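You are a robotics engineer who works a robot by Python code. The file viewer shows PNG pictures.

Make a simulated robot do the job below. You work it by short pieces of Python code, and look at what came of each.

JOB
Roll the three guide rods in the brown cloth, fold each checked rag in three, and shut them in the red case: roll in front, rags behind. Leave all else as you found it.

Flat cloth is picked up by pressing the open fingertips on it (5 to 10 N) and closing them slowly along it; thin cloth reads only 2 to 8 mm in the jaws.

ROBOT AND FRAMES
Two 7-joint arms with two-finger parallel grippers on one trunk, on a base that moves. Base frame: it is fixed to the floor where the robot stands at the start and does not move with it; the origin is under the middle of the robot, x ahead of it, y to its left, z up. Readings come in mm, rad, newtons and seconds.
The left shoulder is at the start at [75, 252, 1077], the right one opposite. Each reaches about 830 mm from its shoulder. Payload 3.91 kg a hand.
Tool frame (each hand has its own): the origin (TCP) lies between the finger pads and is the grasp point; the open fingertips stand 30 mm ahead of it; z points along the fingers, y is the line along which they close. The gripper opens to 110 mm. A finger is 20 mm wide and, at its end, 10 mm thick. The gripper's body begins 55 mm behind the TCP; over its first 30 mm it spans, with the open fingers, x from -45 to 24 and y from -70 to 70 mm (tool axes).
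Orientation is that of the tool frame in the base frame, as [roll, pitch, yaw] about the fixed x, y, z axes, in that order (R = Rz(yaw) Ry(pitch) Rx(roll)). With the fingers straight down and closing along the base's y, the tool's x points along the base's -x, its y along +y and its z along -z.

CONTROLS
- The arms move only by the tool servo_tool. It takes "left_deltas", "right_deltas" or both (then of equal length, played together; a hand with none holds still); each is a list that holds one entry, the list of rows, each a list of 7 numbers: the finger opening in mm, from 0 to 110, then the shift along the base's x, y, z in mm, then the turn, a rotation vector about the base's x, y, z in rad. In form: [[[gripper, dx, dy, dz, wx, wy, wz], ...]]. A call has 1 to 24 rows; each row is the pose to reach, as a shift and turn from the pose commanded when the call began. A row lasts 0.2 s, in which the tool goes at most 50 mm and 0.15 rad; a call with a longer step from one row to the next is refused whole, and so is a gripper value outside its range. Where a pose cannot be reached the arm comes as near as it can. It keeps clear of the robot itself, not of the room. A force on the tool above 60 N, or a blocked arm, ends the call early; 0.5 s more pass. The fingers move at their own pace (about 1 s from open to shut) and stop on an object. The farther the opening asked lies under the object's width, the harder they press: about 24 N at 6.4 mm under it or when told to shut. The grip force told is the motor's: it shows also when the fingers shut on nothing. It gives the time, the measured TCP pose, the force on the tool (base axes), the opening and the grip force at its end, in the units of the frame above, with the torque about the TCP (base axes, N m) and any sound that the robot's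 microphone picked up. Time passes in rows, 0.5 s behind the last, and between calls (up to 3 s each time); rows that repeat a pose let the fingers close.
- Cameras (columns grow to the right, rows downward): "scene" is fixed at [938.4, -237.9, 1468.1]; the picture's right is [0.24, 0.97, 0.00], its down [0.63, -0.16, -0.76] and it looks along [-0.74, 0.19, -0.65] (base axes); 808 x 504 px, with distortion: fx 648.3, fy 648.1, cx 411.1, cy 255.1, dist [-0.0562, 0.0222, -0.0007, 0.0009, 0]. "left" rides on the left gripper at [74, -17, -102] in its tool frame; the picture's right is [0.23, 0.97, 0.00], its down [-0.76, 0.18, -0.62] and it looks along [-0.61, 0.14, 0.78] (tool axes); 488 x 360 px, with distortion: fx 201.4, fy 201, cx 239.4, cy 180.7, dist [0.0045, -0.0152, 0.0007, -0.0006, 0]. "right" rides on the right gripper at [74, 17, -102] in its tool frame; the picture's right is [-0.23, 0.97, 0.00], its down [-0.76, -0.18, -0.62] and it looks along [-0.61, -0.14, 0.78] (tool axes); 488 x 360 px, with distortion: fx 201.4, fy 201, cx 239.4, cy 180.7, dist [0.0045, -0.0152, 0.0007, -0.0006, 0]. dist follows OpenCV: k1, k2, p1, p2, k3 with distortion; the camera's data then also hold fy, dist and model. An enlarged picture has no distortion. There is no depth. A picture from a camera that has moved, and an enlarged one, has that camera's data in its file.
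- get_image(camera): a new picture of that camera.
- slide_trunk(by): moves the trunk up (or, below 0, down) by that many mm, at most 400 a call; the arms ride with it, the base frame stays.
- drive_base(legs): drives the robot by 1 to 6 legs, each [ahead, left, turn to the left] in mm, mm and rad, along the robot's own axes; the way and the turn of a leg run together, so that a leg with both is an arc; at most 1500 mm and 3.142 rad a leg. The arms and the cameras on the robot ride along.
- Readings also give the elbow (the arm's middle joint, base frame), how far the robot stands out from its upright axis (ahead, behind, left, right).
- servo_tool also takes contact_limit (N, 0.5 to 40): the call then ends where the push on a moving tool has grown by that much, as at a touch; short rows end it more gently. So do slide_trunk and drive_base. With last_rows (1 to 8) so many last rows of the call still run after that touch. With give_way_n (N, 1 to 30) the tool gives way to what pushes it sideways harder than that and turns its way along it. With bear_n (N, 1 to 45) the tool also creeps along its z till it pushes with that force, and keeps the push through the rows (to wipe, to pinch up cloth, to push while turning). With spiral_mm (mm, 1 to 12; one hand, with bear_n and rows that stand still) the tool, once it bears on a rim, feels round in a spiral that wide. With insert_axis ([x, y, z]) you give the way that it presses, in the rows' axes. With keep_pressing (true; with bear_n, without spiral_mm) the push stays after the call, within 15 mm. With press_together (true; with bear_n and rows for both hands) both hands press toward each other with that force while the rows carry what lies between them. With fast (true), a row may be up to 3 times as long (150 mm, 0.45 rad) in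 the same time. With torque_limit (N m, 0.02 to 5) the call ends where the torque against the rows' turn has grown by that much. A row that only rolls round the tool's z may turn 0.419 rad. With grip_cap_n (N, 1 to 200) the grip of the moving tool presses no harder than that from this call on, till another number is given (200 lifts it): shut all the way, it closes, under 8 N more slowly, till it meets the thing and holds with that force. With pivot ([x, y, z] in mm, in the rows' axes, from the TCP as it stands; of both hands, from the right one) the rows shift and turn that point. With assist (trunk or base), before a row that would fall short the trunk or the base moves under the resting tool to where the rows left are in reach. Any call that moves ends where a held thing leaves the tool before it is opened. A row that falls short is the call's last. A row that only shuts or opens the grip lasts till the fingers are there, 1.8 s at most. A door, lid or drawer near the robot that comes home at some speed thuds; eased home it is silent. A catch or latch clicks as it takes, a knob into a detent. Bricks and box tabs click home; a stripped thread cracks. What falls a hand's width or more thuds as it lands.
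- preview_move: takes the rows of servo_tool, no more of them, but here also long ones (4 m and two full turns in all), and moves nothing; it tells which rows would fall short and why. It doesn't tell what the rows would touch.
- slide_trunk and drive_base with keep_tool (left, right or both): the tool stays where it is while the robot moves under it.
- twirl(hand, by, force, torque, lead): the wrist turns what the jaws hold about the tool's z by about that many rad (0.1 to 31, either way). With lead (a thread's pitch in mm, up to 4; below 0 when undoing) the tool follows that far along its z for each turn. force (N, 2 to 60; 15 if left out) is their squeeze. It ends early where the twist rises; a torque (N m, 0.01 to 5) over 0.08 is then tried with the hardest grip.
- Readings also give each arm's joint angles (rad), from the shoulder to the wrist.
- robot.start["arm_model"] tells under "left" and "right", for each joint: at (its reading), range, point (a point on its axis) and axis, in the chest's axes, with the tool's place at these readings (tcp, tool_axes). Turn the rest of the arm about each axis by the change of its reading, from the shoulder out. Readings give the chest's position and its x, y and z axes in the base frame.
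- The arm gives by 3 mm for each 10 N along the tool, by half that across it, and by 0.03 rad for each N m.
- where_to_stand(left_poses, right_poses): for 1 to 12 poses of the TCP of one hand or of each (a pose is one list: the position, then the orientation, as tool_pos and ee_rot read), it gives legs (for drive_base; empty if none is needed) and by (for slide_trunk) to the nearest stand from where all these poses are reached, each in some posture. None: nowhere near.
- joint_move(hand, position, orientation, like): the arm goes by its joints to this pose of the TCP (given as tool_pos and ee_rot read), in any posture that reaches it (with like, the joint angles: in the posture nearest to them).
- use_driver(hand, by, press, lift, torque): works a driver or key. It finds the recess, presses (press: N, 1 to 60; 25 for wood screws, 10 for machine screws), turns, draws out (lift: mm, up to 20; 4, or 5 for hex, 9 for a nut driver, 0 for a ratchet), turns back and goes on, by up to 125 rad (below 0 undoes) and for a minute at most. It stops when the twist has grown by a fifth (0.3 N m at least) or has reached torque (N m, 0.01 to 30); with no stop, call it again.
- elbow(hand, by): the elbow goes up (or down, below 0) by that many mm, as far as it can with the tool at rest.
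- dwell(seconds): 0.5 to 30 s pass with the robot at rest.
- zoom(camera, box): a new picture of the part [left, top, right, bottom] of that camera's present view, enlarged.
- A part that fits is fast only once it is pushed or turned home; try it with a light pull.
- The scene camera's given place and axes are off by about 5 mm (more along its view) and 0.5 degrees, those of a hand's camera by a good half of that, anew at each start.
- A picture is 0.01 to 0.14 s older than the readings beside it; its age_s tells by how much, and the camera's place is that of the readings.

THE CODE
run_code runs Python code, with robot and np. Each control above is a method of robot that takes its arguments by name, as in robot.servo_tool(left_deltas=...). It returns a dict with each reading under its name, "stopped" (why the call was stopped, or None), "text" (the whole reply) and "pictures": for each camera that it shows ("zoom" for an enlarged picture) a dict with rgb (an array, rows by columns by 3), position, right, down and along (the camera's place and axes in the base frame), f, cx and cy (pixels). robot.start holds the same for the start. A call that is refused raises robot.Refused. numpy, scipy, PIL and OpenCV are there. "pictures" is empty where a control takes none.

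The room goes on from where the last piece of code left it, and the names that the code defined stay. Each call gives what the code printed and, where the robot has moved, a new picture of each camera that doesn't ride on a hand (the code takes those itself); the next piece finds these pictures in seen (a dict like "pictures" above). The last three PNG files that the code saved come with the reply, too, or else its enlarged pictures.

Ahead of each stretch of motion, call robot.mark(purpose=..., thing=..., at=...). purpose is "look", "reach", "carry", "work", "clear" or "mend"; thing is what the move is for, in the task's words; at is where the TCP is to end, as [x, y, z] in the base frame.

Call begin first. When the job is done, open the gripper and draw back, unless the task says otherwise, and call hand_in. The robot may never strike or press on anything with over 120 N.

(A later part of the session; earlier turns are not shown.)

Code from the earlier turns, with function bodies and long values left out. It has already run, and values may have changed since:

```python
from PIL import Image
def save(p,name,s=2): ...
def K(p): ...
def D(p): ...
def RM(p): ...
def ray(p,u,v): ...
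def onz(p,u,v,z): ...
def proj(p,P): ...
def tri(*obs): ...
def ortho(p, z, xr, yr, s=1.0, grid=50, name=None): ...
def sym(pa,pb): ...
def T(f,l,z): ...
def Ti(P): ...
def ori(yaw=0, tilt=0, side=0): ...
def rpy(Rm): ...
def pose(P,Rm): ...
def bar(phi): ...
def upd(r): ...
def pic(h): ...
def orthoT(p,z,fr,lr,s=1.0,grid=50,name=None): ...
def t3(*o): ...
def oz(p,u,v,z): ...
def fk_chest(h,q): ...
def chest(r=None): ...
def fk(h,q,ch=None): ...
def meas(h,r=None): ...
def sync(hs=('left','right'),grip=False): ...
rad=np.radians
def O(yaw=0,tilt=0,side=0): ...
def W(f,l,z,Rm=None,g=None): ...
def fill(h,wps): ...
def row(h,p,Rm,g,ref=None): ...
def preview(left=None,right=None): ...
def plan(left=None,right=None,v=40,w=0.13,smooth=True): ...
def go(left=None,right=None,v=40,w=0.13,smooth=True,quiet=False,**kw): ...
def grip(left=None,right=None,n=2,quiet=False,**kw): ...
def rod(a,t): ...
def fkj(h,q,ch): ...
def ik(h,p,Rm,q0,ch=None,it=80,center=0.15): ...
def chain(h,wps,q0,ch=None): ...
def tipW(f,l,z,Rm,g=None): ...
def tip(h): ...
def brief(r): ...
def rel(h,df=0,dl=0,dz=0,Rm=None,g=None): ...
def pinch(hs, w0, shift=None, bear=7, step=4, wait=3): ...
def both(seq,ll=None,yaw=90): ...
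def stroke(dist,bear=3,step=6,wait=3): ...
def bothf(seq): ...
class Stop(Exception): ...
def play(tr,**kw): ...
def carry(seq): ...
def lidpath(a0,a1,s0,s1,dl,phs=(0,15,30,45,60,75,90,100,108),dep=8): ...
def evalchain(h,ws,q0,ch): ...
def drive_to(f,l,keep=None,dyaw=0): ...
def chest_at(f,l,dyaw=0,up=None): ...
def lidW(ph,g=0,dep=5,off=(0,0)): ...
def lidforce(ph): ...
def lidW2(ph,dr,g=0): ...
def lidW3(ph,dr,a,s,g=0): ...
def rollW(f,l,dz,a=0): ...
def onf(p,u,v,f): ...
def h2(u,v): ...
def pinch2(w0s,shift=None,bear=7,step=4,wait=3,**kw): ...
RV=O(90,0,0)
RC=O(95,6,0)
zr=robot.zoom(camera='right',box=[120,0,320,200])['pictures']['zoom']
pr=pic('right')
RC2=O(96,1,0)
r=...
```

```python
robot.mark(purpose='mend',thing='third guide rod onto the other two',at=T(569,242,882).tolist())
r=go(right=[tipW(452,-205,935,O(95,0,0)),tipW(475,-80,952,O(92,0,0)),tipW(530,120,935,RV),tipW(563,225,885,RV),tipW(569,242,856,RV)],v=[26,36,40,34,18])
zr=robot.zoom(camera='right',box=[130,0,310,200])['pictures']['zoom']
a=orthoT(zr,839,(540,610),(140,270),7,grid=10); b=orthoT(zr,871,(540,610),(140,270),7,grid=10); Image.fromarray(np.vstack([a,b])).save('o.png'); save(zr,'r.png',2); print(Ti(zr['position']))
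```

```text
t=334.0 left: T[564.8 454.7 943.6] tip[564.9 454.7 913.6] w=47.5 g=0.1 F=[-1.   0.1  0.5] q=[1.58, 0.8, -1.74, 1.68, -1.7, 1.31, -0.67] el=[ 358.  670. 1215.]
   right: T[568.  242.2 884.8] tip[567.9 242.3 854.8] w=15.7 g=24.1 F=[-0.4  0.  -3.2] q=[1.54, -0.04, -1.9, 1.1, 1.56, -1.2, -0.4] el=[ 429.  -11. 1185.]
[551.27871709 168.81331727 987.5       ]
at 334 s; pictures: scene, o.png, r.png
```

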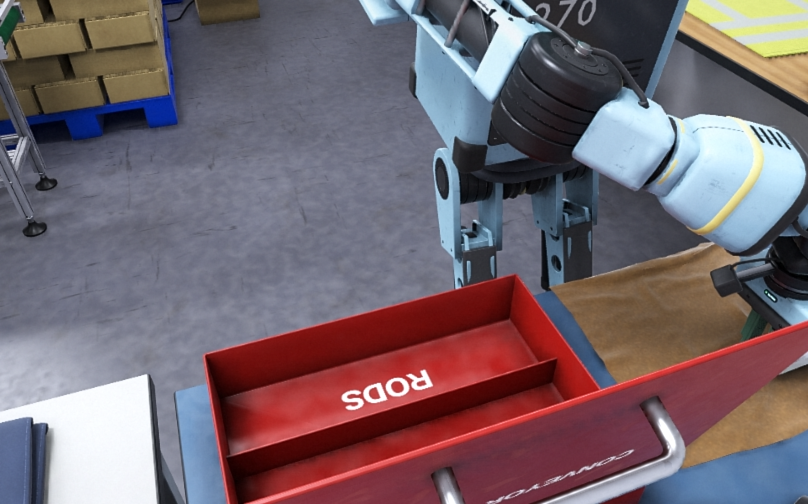

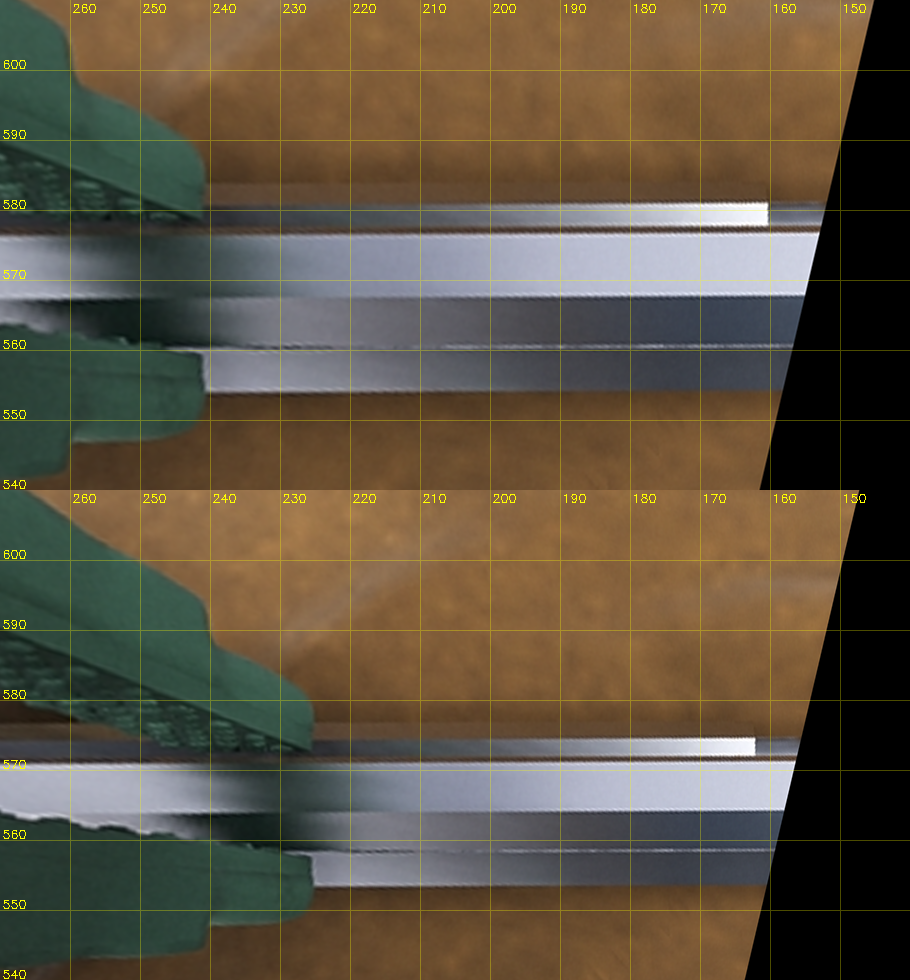

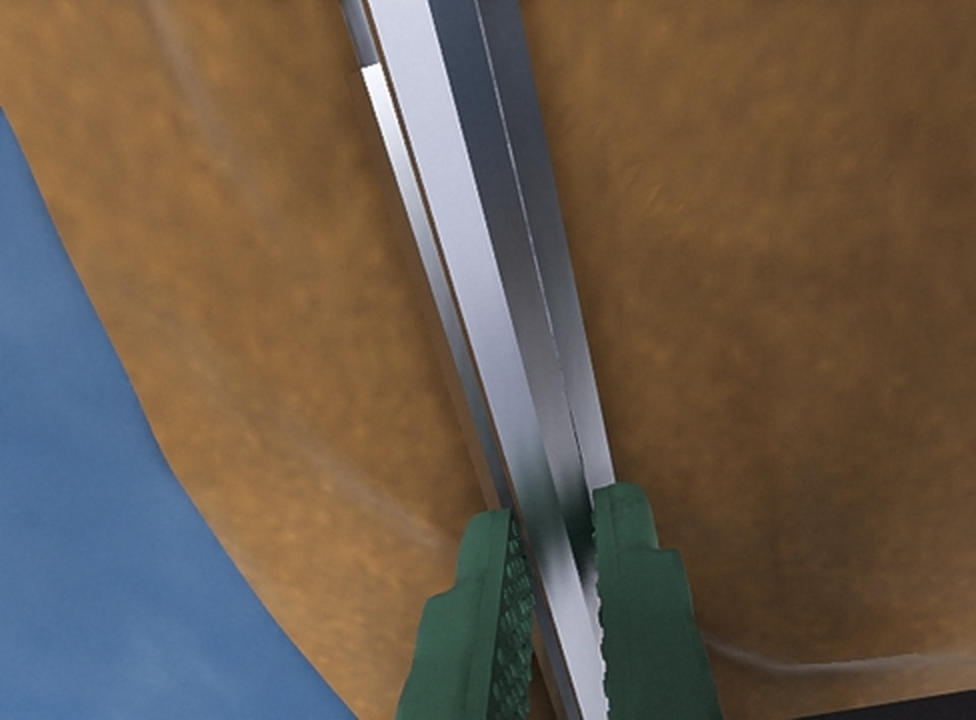

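```python
r=go(right=[tipW(571,242,848,RV)],v=8,quiet=True)
r=go(right=[tipW(571,242,836,RV)],v=2,contact_limit=2.5)
z0=tip('right')[2]; print(z0)
r=go(right=[tipW(571,242,z0+0.3,RV,20),tipW(571,242,z0+0.5,RV,20),tipW(571,242,z0+3,RV,23),tipW(571,240,z0+22,RV,26)],v=[0.3,0.3,4,12])
zr=robot.zoom(camera='right',box=[130,0,310,200])['pictures']['zoom']
a=orthoT(zr,845,(530,620),(140,270),7,grid=10,name='o.png'); save(zr,'r.png',2)
```

```text
STOPPED stopped in row 5 (right hand): the force on the tool changed by as much as was asked; the commanded pose now l
t=336.2 left: T[565.  454.7 944. ] tip[565.2 454.6 914. ] w=47.5 g=0.1 F=[-0.5  0.1  0.8] q=[1.58, 0.81, -1.74, 1.68, -1.7, 1.31, -0.67] el=[ 358.  670. 1215.]
   right: T[570.8 242.  872.2] tip[570.7 242.1 842.2] w=15.7 g=24.3 F=[ 0.   0.2 -2.8] q=[1.51, -0.06, -1.9, 1.05, 1.54, -1.19, -0.42] el=[ 427.   -6. 1176.]
842.2003286062165
t=337.7 left: T[564.9 454.7 944. ] tip[565.1 454.6 914. ] w=47.5 g=0.0 F=[-0.5  0.3  0.8] q=[1.58, 0.81, -1.74, 1.68, -1.7, 1.31, -0.67] el=[ 358.  670. 1215.]
   right: T[571.  240.3 894.3] tip[571.  240.2 864.3] w=26.5 g=0.1 F=[-0.3  0.4  0. ] q=[1.55, -0.04, -1.88, 1.1, 1.55, -1.23, -0.4] el=[ 431.  -13. 1189.]
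at 338 s; pictures: scene, o.png, r.png
```

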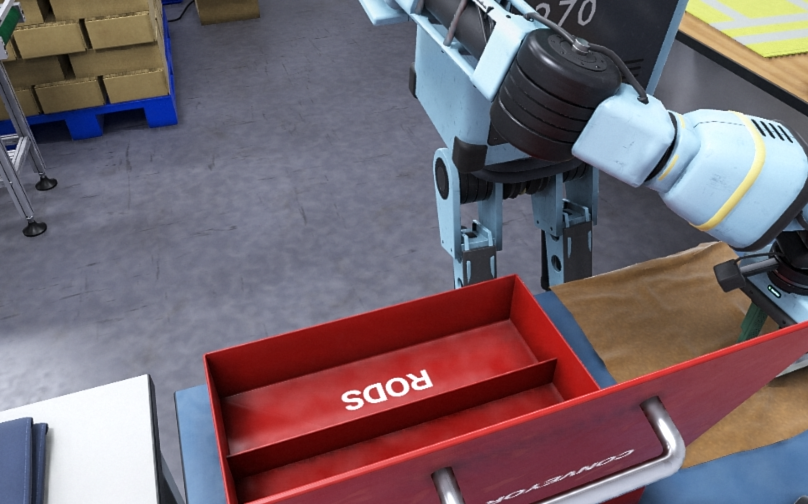

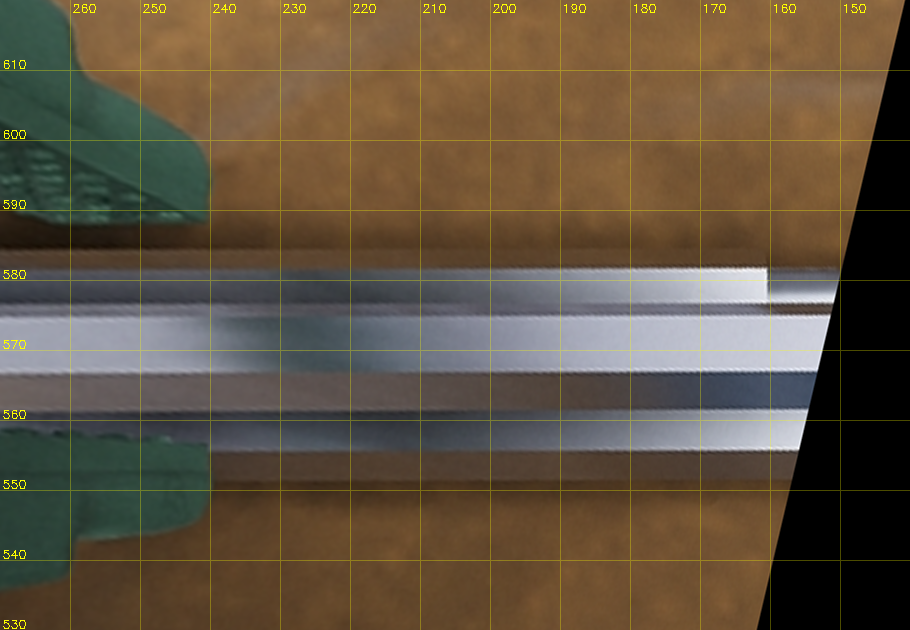

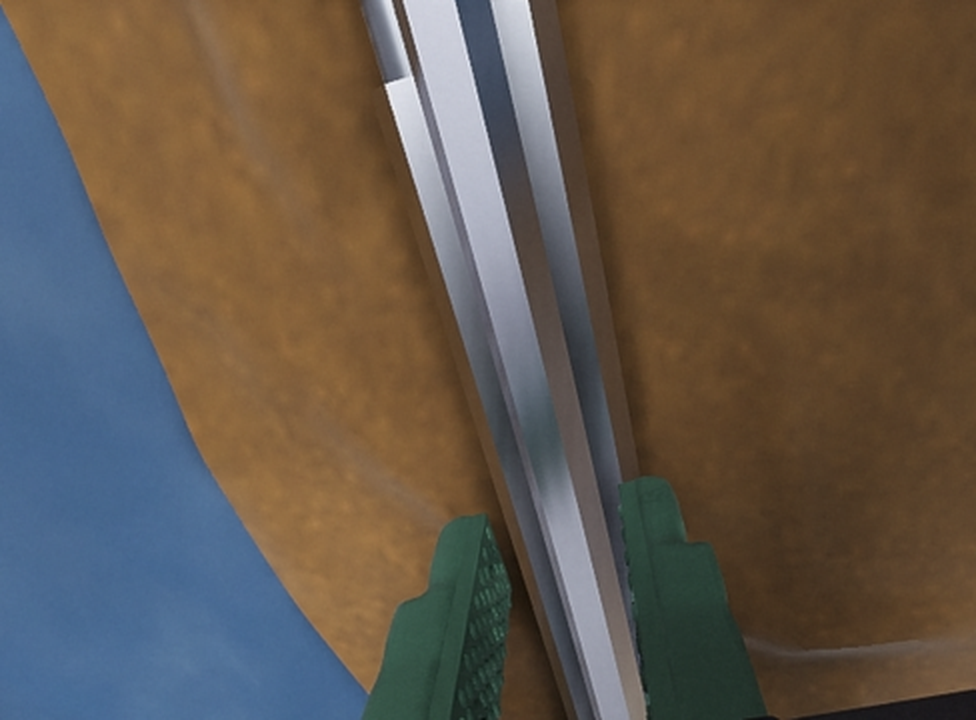

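```python
robot.mark(purpose='reach',thing='far edge of the brown cloth',at=T(638,150,880).tolist())
LL={'left':332,'right':150}
r=go(left=[tipW(590,420,900,RV,22),tipW(636,332,858,RV,22)],right=[tipW(600,190,875,RV,22),tipW(638,150,855,RV,22)],v=[26,22])
pr=pic('right'); pl=pic('left')
a=orthoT(pl,826,(540,680),(230,410),4,grid=10); b=orthoT(pr,824,(540,680),(60,240),4,grid=10); Image.fromarray(np.hstack([a,b])).save('o.png')
```

```text
t=339.8 left: T[636.2 331.9 887.8] tip[636.2 331.9 857.8] w=21.6 g=0.1 F=[-0.5 -0.2  0.6] q=[1.48, 0.34, -1.72, 1.15, -1.69, 1.27, -0.72] el=[ 421.  533. 1172.]
   right: T[638.  150.2 884.6] tip[637.9 150.1 854.6] w=22.4 g=0.1 F=[-0.1  0.3 -0.2] q=[1.52, 0.08, -1.85, 0.94, 1.58, -1.22, -0.69] el=[ 431.  -51. 1181.]
at 340 s; pictures: scene, o.png
```

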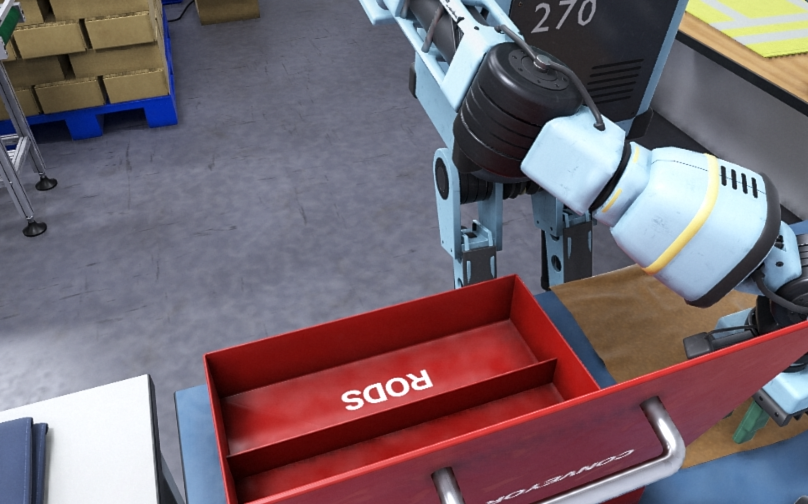

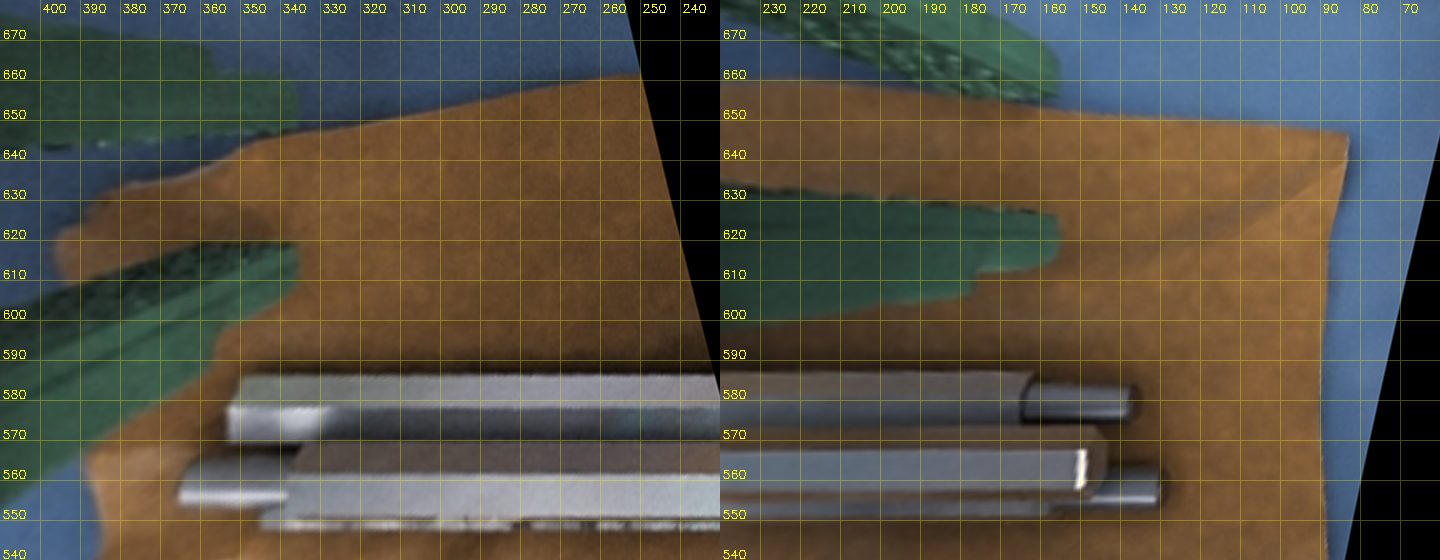

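```python
robot.mark(purpose='reach',thing='far edge of the brown cloth',at=T(638,140,854).tolist())
r=go(left=[tipW(637,306,838,RV,22),tipW(637,305,828,RV,22)],right=[tipW(638.5,140,836,RV,22),tipW(638.5,140,826,RV,22)],v=[16,8],quiet=True)
r=pinch2({'left':22,'right':22},{'left':(-0.45,0,0),'right':(-0.45,0,0)})
zl0,zr0=tip('left')[2],tip('right')[2]
```

```text
t=343.2 left: T[628.8 304.7 856.9] tip[628.9 304.5 826.9] w=1.1 g=24.1 F=[-0.  -0.3  4.5] q=[1.42, 0.26, -1.73, 1.08, -1.72, 1.23, -0.7] el=[ 421.  507. 1154.]
   right: T[630.1 140.5 852.3] tip[630.2 140.4 822.3] w=1.9 g=23.8 F=[1.3 0.9 6.8] q=[1.46, 0.1, -1.86, 0.94, 1.54, -1.17, -0.68] el=[ 426.  -58. 1162.]
at 343 s; pictures: scene
```

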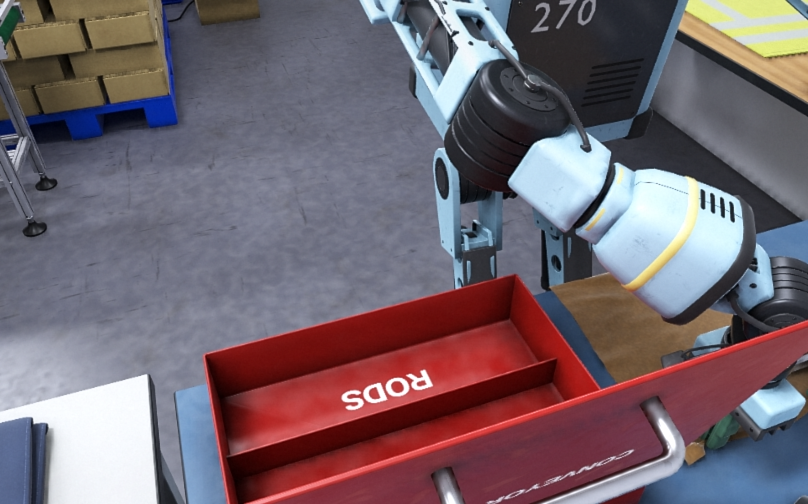

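```python
robot.mark(purpose='work',thing='brown cloth over the rods',at=T(576,140,890).tolist())
FC={'left':573.5,'right':571}; Z0={'left':826.3,'right':823}; LL={'left':304.5,'right':140.5}
def st2(seq):  # (x from stack centre, z above table, tilt, grip)
    return {h:[tipW(FC[h]+x,LL[h],Z0[h]+z,O(90,a,0),g) for x,z,a,g in seq] for h in ('left','right')}
r=go(**st2([(53,10,0,0),(45,24,3,0),(27,38,7,0)]),v=9)
pr=pic('right'); pl=pic('left')
zl=robot.zoom(camera='left',box=[150,0,330,200])['pictures']['zoom']; zr=robot.zoom(camera='right',box=[150,0,330,200])['pictures']['zoom']
Image.fromarray(np.hstack([zl['rgb'],zr['rgb']]).astype(np.uint8)).resize((1600,590),Image.LANCZOS).save('o.png')
```

```text
t=345.0 left: T[596.2 304.7 892.1] tip[599.6 304.8 862.3] w=0.8 g=23.8 F=[-0.4  0.2  0.6] q=[1.49, 0.4, -1.76, 1.45, -1.86, 1.22, -0.44] el=[ 417.  552. 1177.]
   right: T[593.2 140.  889.1] tip[596.6 140.  859.3] w=1.9 g=23.8 F=[-0.1  0.2 -0.3] q=[1.57, 0.24, -1.89, 1.36, 1.38, -1.15, -0.38] el=[ 429. -107. 1194.]
at 345 s; pictures: scene, o.png
```

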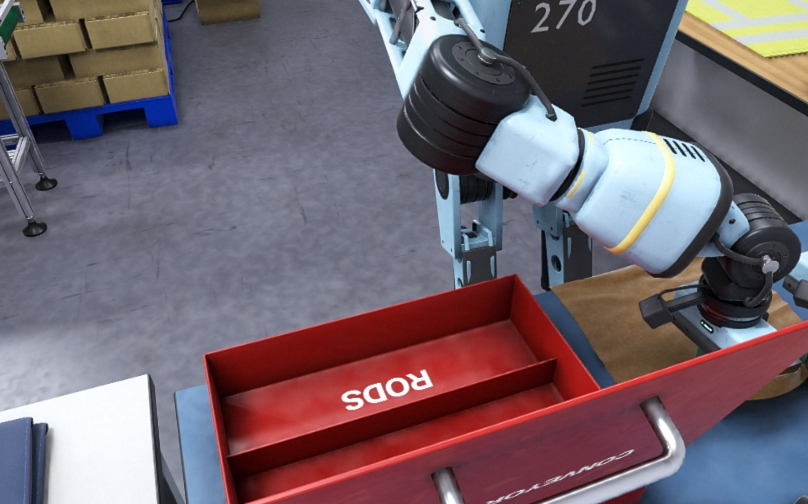

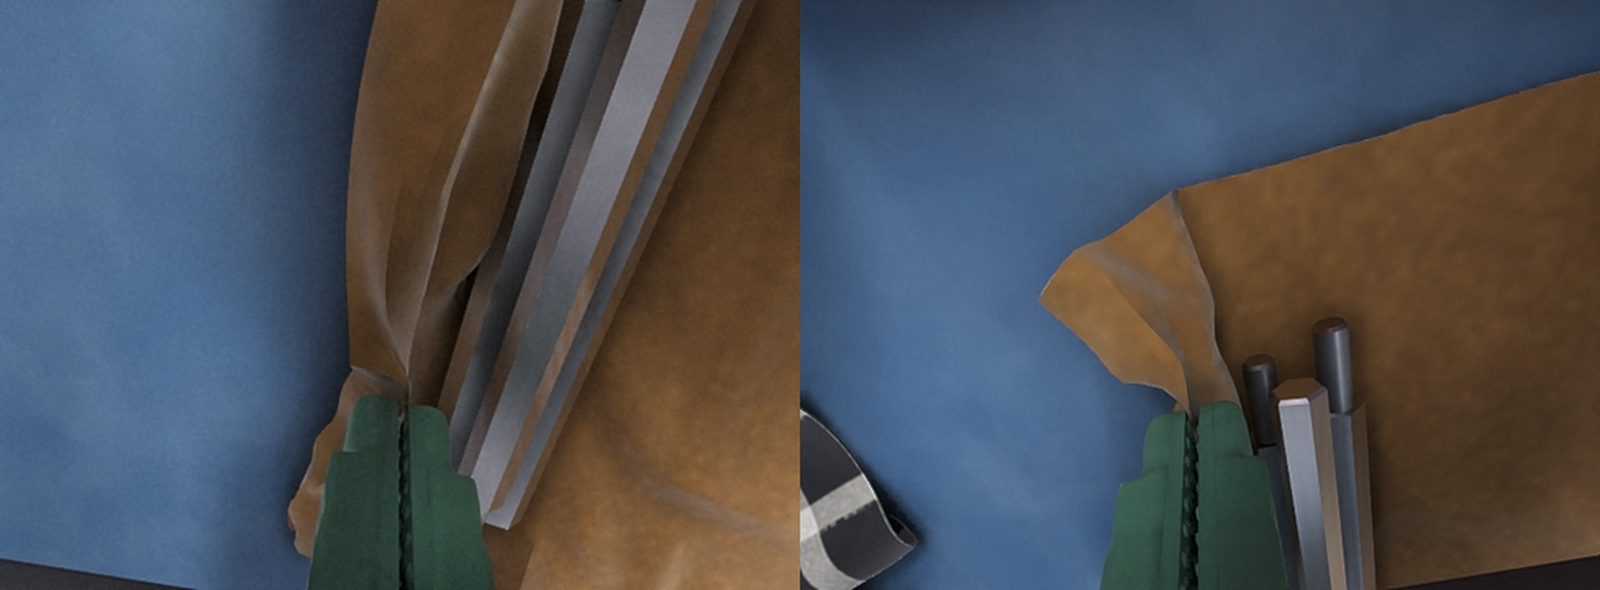

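```python
r=go(**st2([(14,41,10,0),(3,40,12,0)]),v=7)
zl=robot.zoom(camera='left',box=[150,0,330,200])['pictures']['zoom']; zr=robot.zoom(camera='right',box=[150,0,330,200])['pictures']['zoom']
def duo(a,b,name='o.png'): Image.fromarray(np.hstack([a['rgb'],b['rgb']]).astype(np.uint8)).resize((1600,590),Image.LANCZOS).save(name)
duo(zl,zr)
zs=robot.zoom(camera='scene',box=[660,340,808,450])['pictures']['zoom']; save(zs,'z.png',1)
```

```text
t=346.3 left: T[569.8 304.7 893.9] tip[575.8 304.8 864.5] w=0.8 g=23.8 F=[-0.6  0.1  0.9] q=[1.5, 0.46, -1.8, 1.64, -2.01, 1.21, -0.26] el=[ 411.  571. 1179.]
   right: T[566.9 140.9 889.9] tip[573.  140.9 860.5] w=1.9 g=24.3 F=[0.  0.1 0. ] q=[1.6, 0.29, -1.96, 1.56, 1.23, -1.11, -0.16] el=[ 429. -122. 1204.]
at 347 s; pictures: scene, o.png, z.png
```

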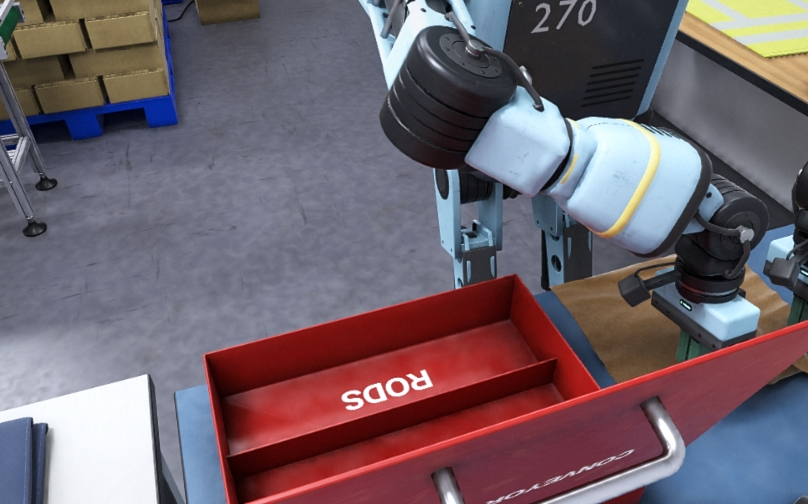

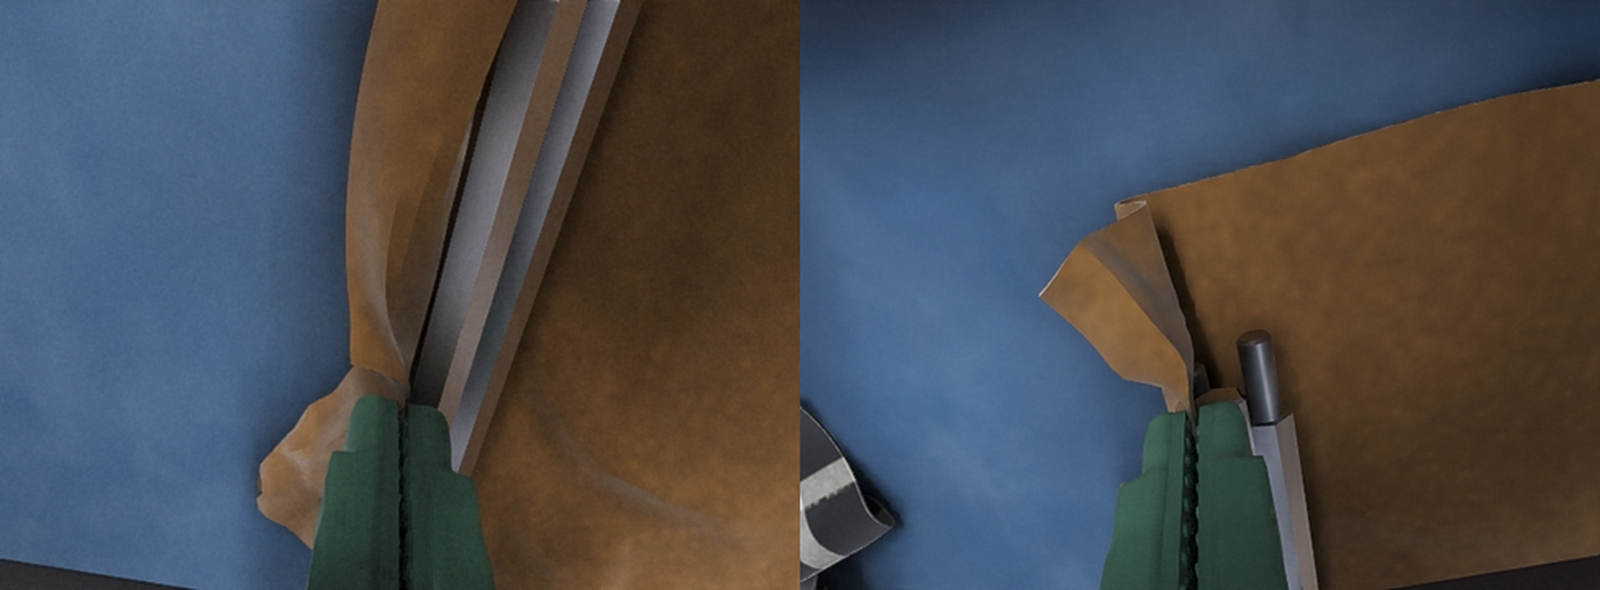

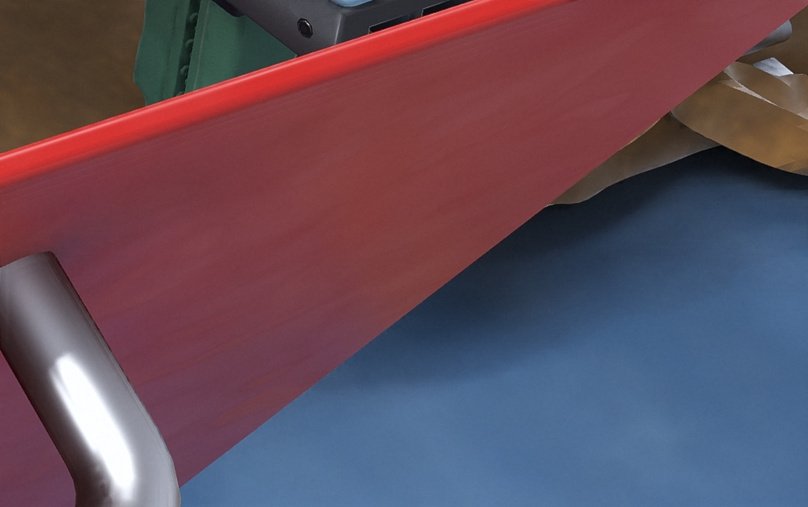

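```python
pr=pic('right'); pl=pic('left')
a=orthoT(pl,859,(530,650),(220,380),5,grid=10); b=orthoT(pr,850,(530,650),(60,200),5,grid=10); Image.fromarray(np.hstack([a,b])).save('o.png')
print(Ti(pl['position']),Ti(pr['position']))
save(pl,'l.png',2); save(pr,'r.png',2)
```

```text
[565.78582362 231.35317544 997.8       ] [529.34888348  67.53132283 987.        ]
at 347 s; pictures: o.png, l.png, r.png
```

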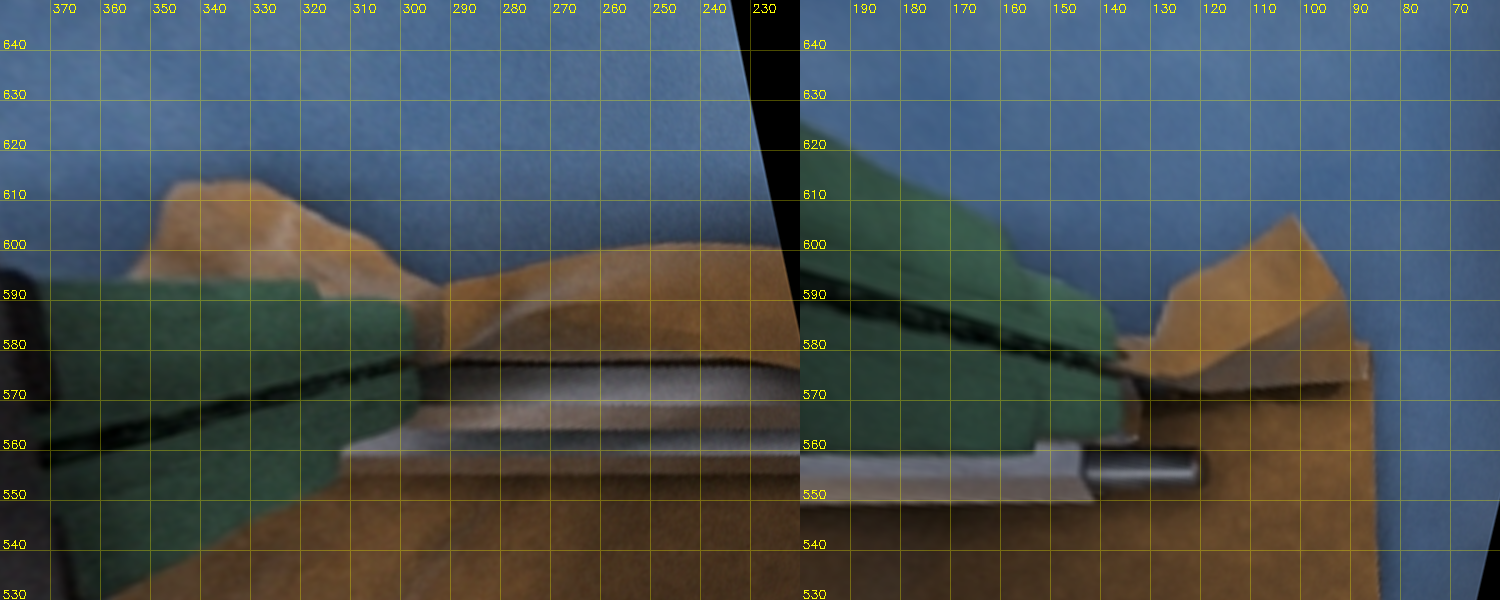

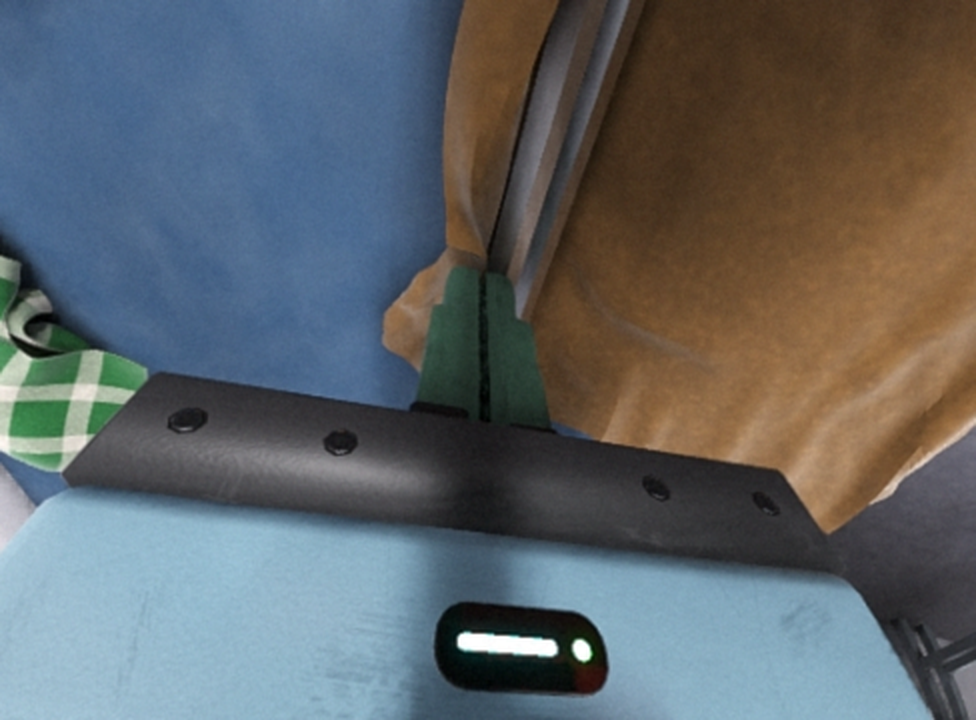

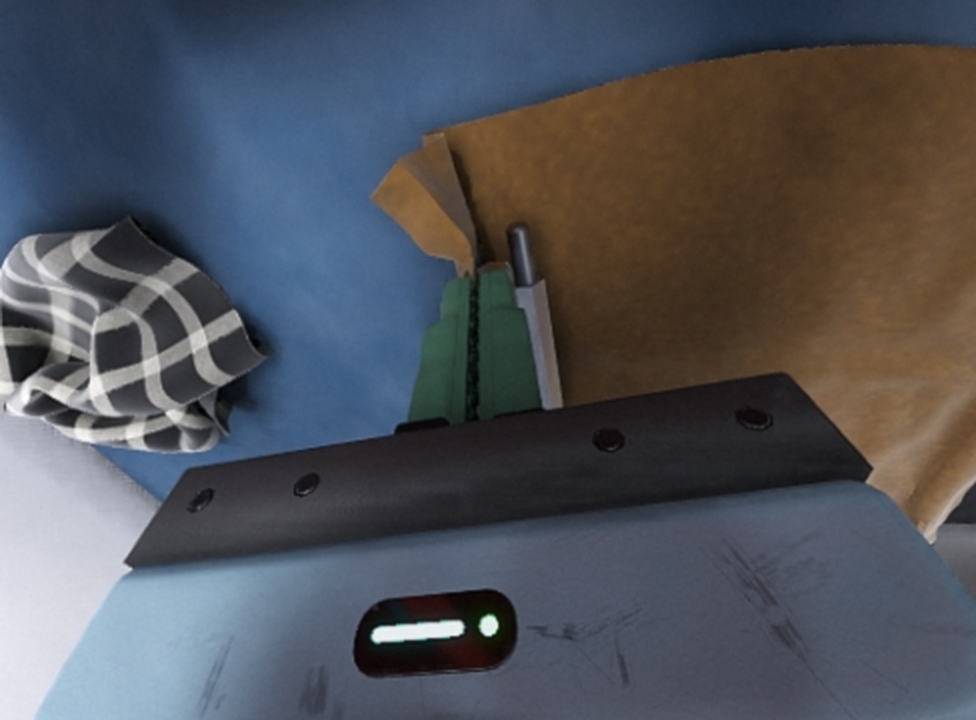

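```python
robot.mark(purpose='work',thing='brown cloth over the rods',at=T(525,140,880).tolist())
r=go(left=[tipW(573.5-1,304.5,826.3+37.5,O(90,12,0),0)],right=[tipW(571-4,140.5,823+38,O(90,12,0),0)],v=4)
def farfix(h,x,z,a,w):  # x,z: inner bottom corner of the far finger
    Rm=O(90,a,0); c=np.cos(rad(a)); s=np.sin(rad(a))
    return tipW(FC[h]+x-w/2*c,LL[h],Z0[h]+z-w/2*s,Rm,w)
x0={'left':0,'right':-3}; dz={'left':0,'right':0.5}
seq=[(0,37.7,12,12),(-3,37.5,11,18),(-8,37,9,24),(-14,36,6,26),(-20,34,3,26),(-25,29,0,26),(-28,22,0,26)]
tr={h:[farfix(h,x+(x0[h] if i<3 else 0),z+dz[h],a,w) for i,(x,z,a,w) in enumerate(seq)] for h in ('left','right')}
r=play(tr); brief(r)
pr=pic('right'); pl=pic('left')
zl=robot.zoom(camera='left',box=[120,0,360,200])['pictures']['zoom']; zr=robot.zoom(camera='right',box=[120,0,360,200])['pictures']['zoom']
duo(zl,zr)
```

```text
t=347.3 left: T[566.  304.9 890.5] tip[572.  305.  861.1] w=0.8 g=23.9 F=[-0.3  0.   0.7] q=[1.49, 0.46, -1.8, 1.65, -2.02, 1.21, -0.25] el=[ 410.  571. 1177.]
   right: T[559.9 140.2 887.5] tip[566.  140.1 858.1] w=1.9 g=23.7 F=[ 0.1 -0.1 -0.3] q=[1.6, 0.29, -1.96, 1.58, 1.21, -1.11, -0.14] el=[ 427. -124. 1203.]
t=349.2 left: T[531.3 304.3 876.6] tip[531.2 304.3 846.6] w=24.3 g=0.1 F=[-0.7  0.1  0.7] q=[1.46, 0.45, -1.78, 1.61, -1.83, 1.27, -0.35] el=[ 409.  568. 1167.]
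   right: T[528.9 140.3 873.1] tip[528.8 140.3 843.1] w=26.7 g=0.1 F=[ 0.1 -0.1  0. ] q=[1.54, 0.29, -1.92, 1.53, 1.41, -1.17, -0.28] el=[ 426. -123. 1187.]
at 349 s; pictures: scene, o.png
```

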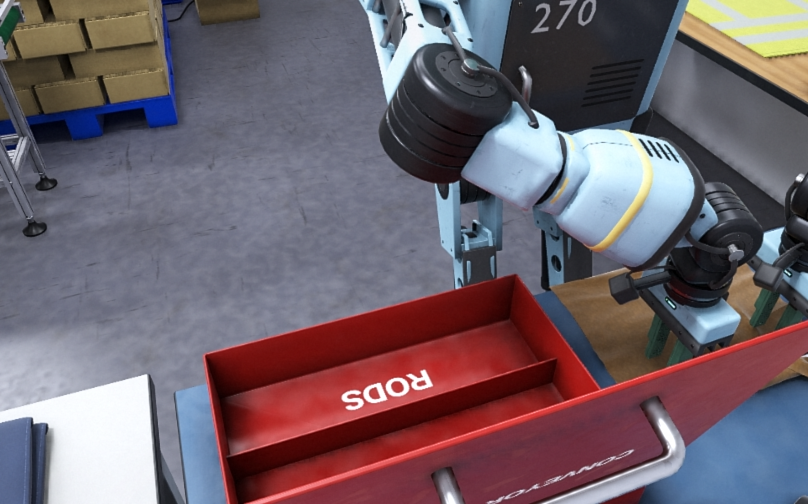

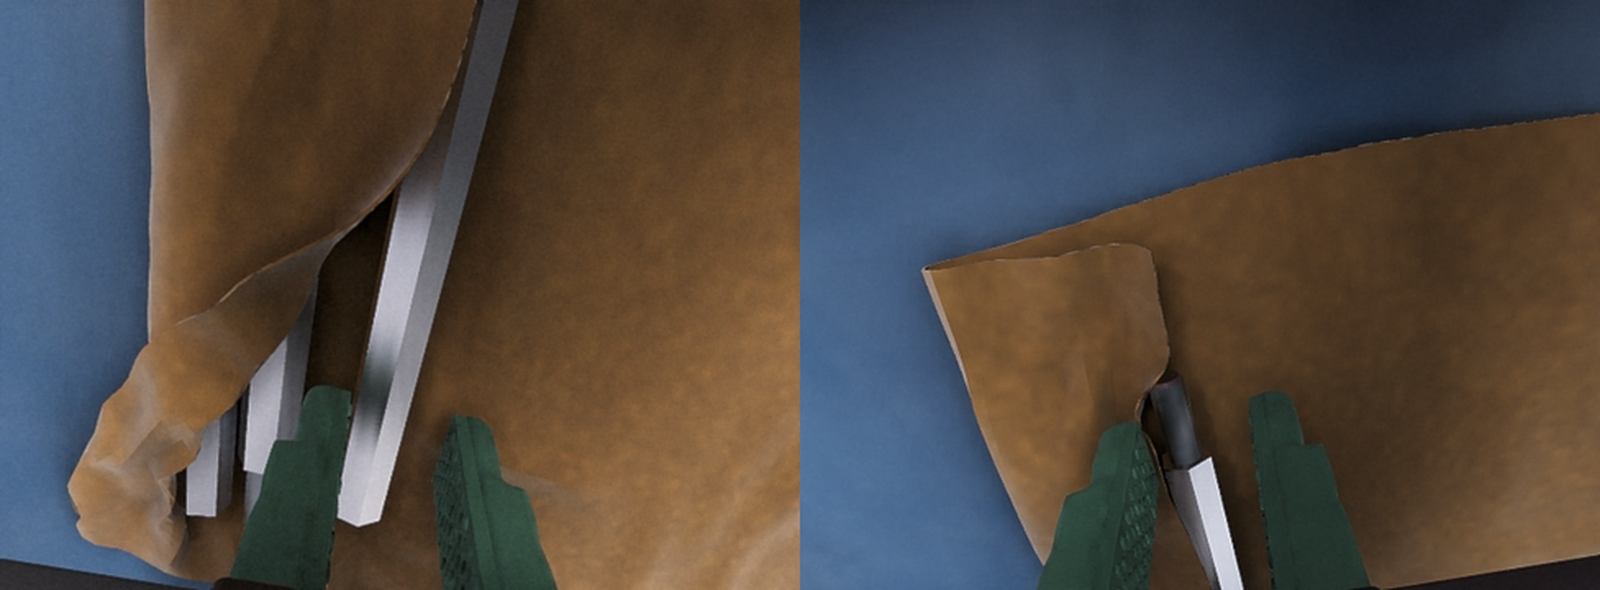

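```python
a=orthoT(pl,840,(500,640),(220,400),4,grid=10); b=orthoT(pr,838,(500,640),(60,240),4,grid=10); Image.fromarray(np.hstack([a,b])).save('o.png')
z=robot.zoom(camera='left',box=[105,80,225,215])['pictures']['zoom']; save(z,'z1.png',2)
zs=robot.zoom(camera='scene',box=[720,340,808,410])['pictures']['zoom']; save(zs,'z.png',1)
```

```text
at 349 s; pictures: o.png, z1.png, z.png
```

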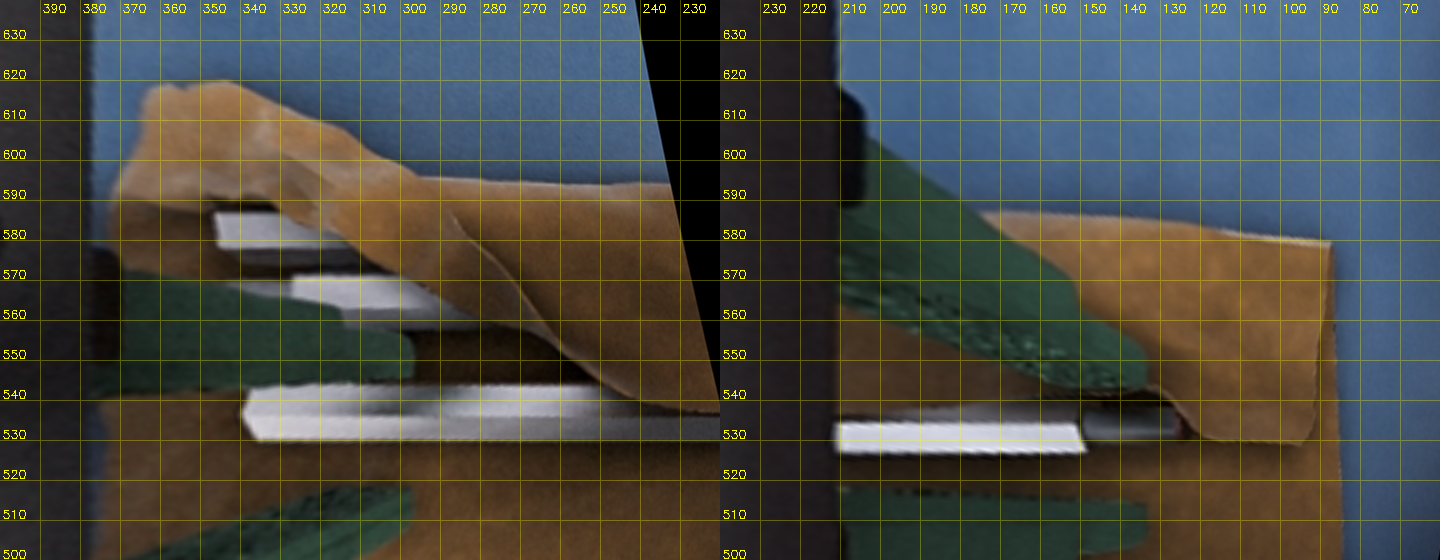

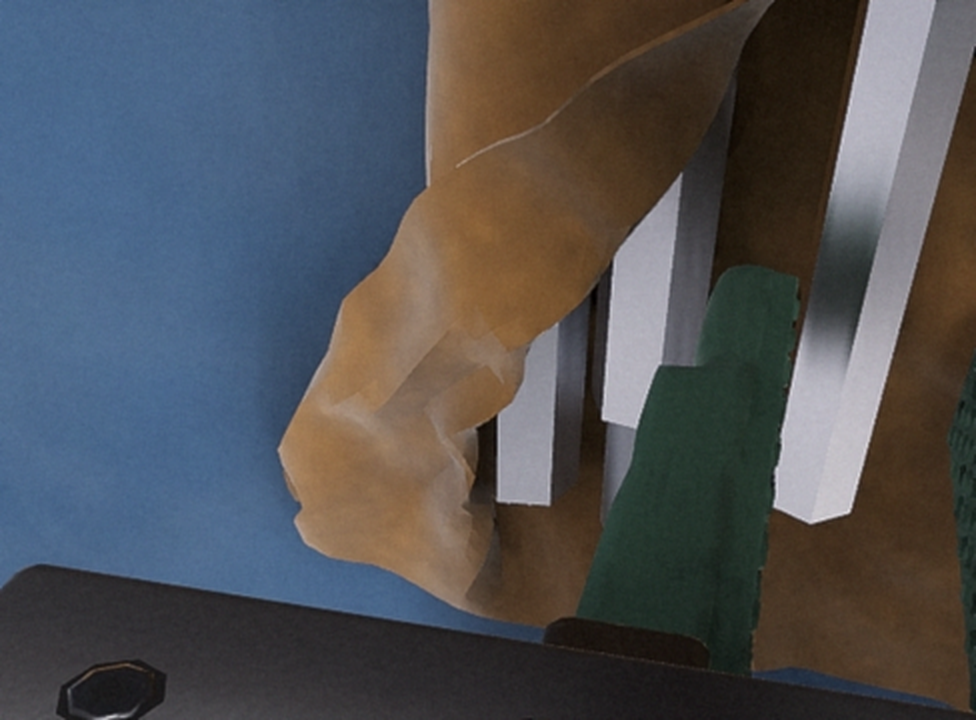

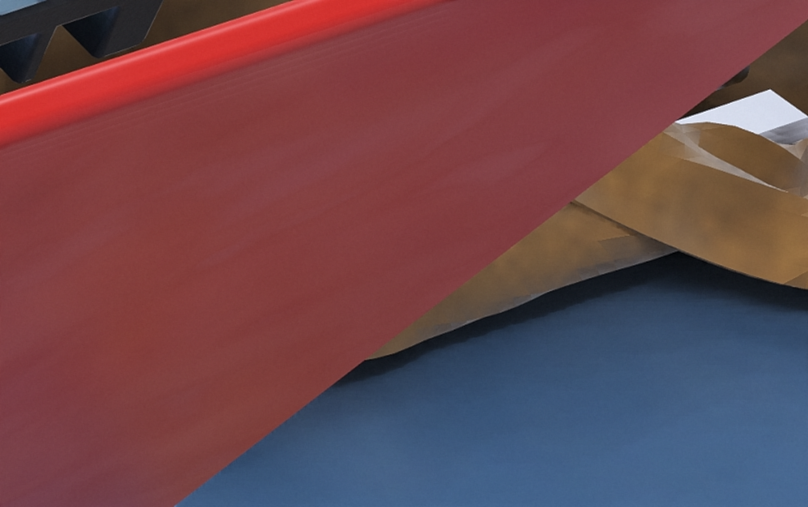

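```python
robot.mark(purpose='mend',thing='flap of the brown cloth',at=T(548,103,856).tolist())
r=go(left=[tipW(531,306,866,RV,26),tipW(590,322,880,RV,14),tipW(642,330,868,RV,14),tipW(644,330,832,RV,14)],
     right=[tipW(529,138,856,RV,24),tipW(538,118,862,RV,22),tipW(547,103,852,RV,22),tipW(547,103,842,RV,22)],v=[16,26,24,16],quiet=True)
r=go(left=[tipW(620,330,835,RV),tipW(610,330,847,RV),tipW(592,330,849,RV),tipW(562,330,849,RV)],v=10)
pr=pic('right'); pl=pic('left')
zl=robot.zoom(camera='left',box=[120,0,360,200])['pictures']['zoom']; zr=robot.zoom(camera='right',box=[120,0,360,200])['pictures']['zoom']
duo(zl,zr,'z.png')
a=orthoT(pl,841,(500,640),(220,400),4,grid=10); b=orthoT(pr,832,(500,640),(60,240),4,grid=10); Image.fromarray(np.hstack([a,b])).save('o.png')
```

```text
t=353.6 left: T[561.4 330.2 877.2] tip[561.4 330.3 847.2] w=14.3 g=0.1 F=[-0.3  0.1  0.6] q=[1.47, 0.47, -1.78, 1.52, -1.79, 1.25, -0.47] el=[ 406.  575. 1172.]
   right: T[546.  102.8 869.6] tip[545.9 102.9 839.6] w=21.9 g=0.0 F=[-0.1  0.2 -0.3] q=[1.55, 0.36, -1.93, 1.51, 1.43, -1.15, -0.37] el=[ 419. -146. 1190.]
at 354 s; pictures: scene, z.png, o.png
```

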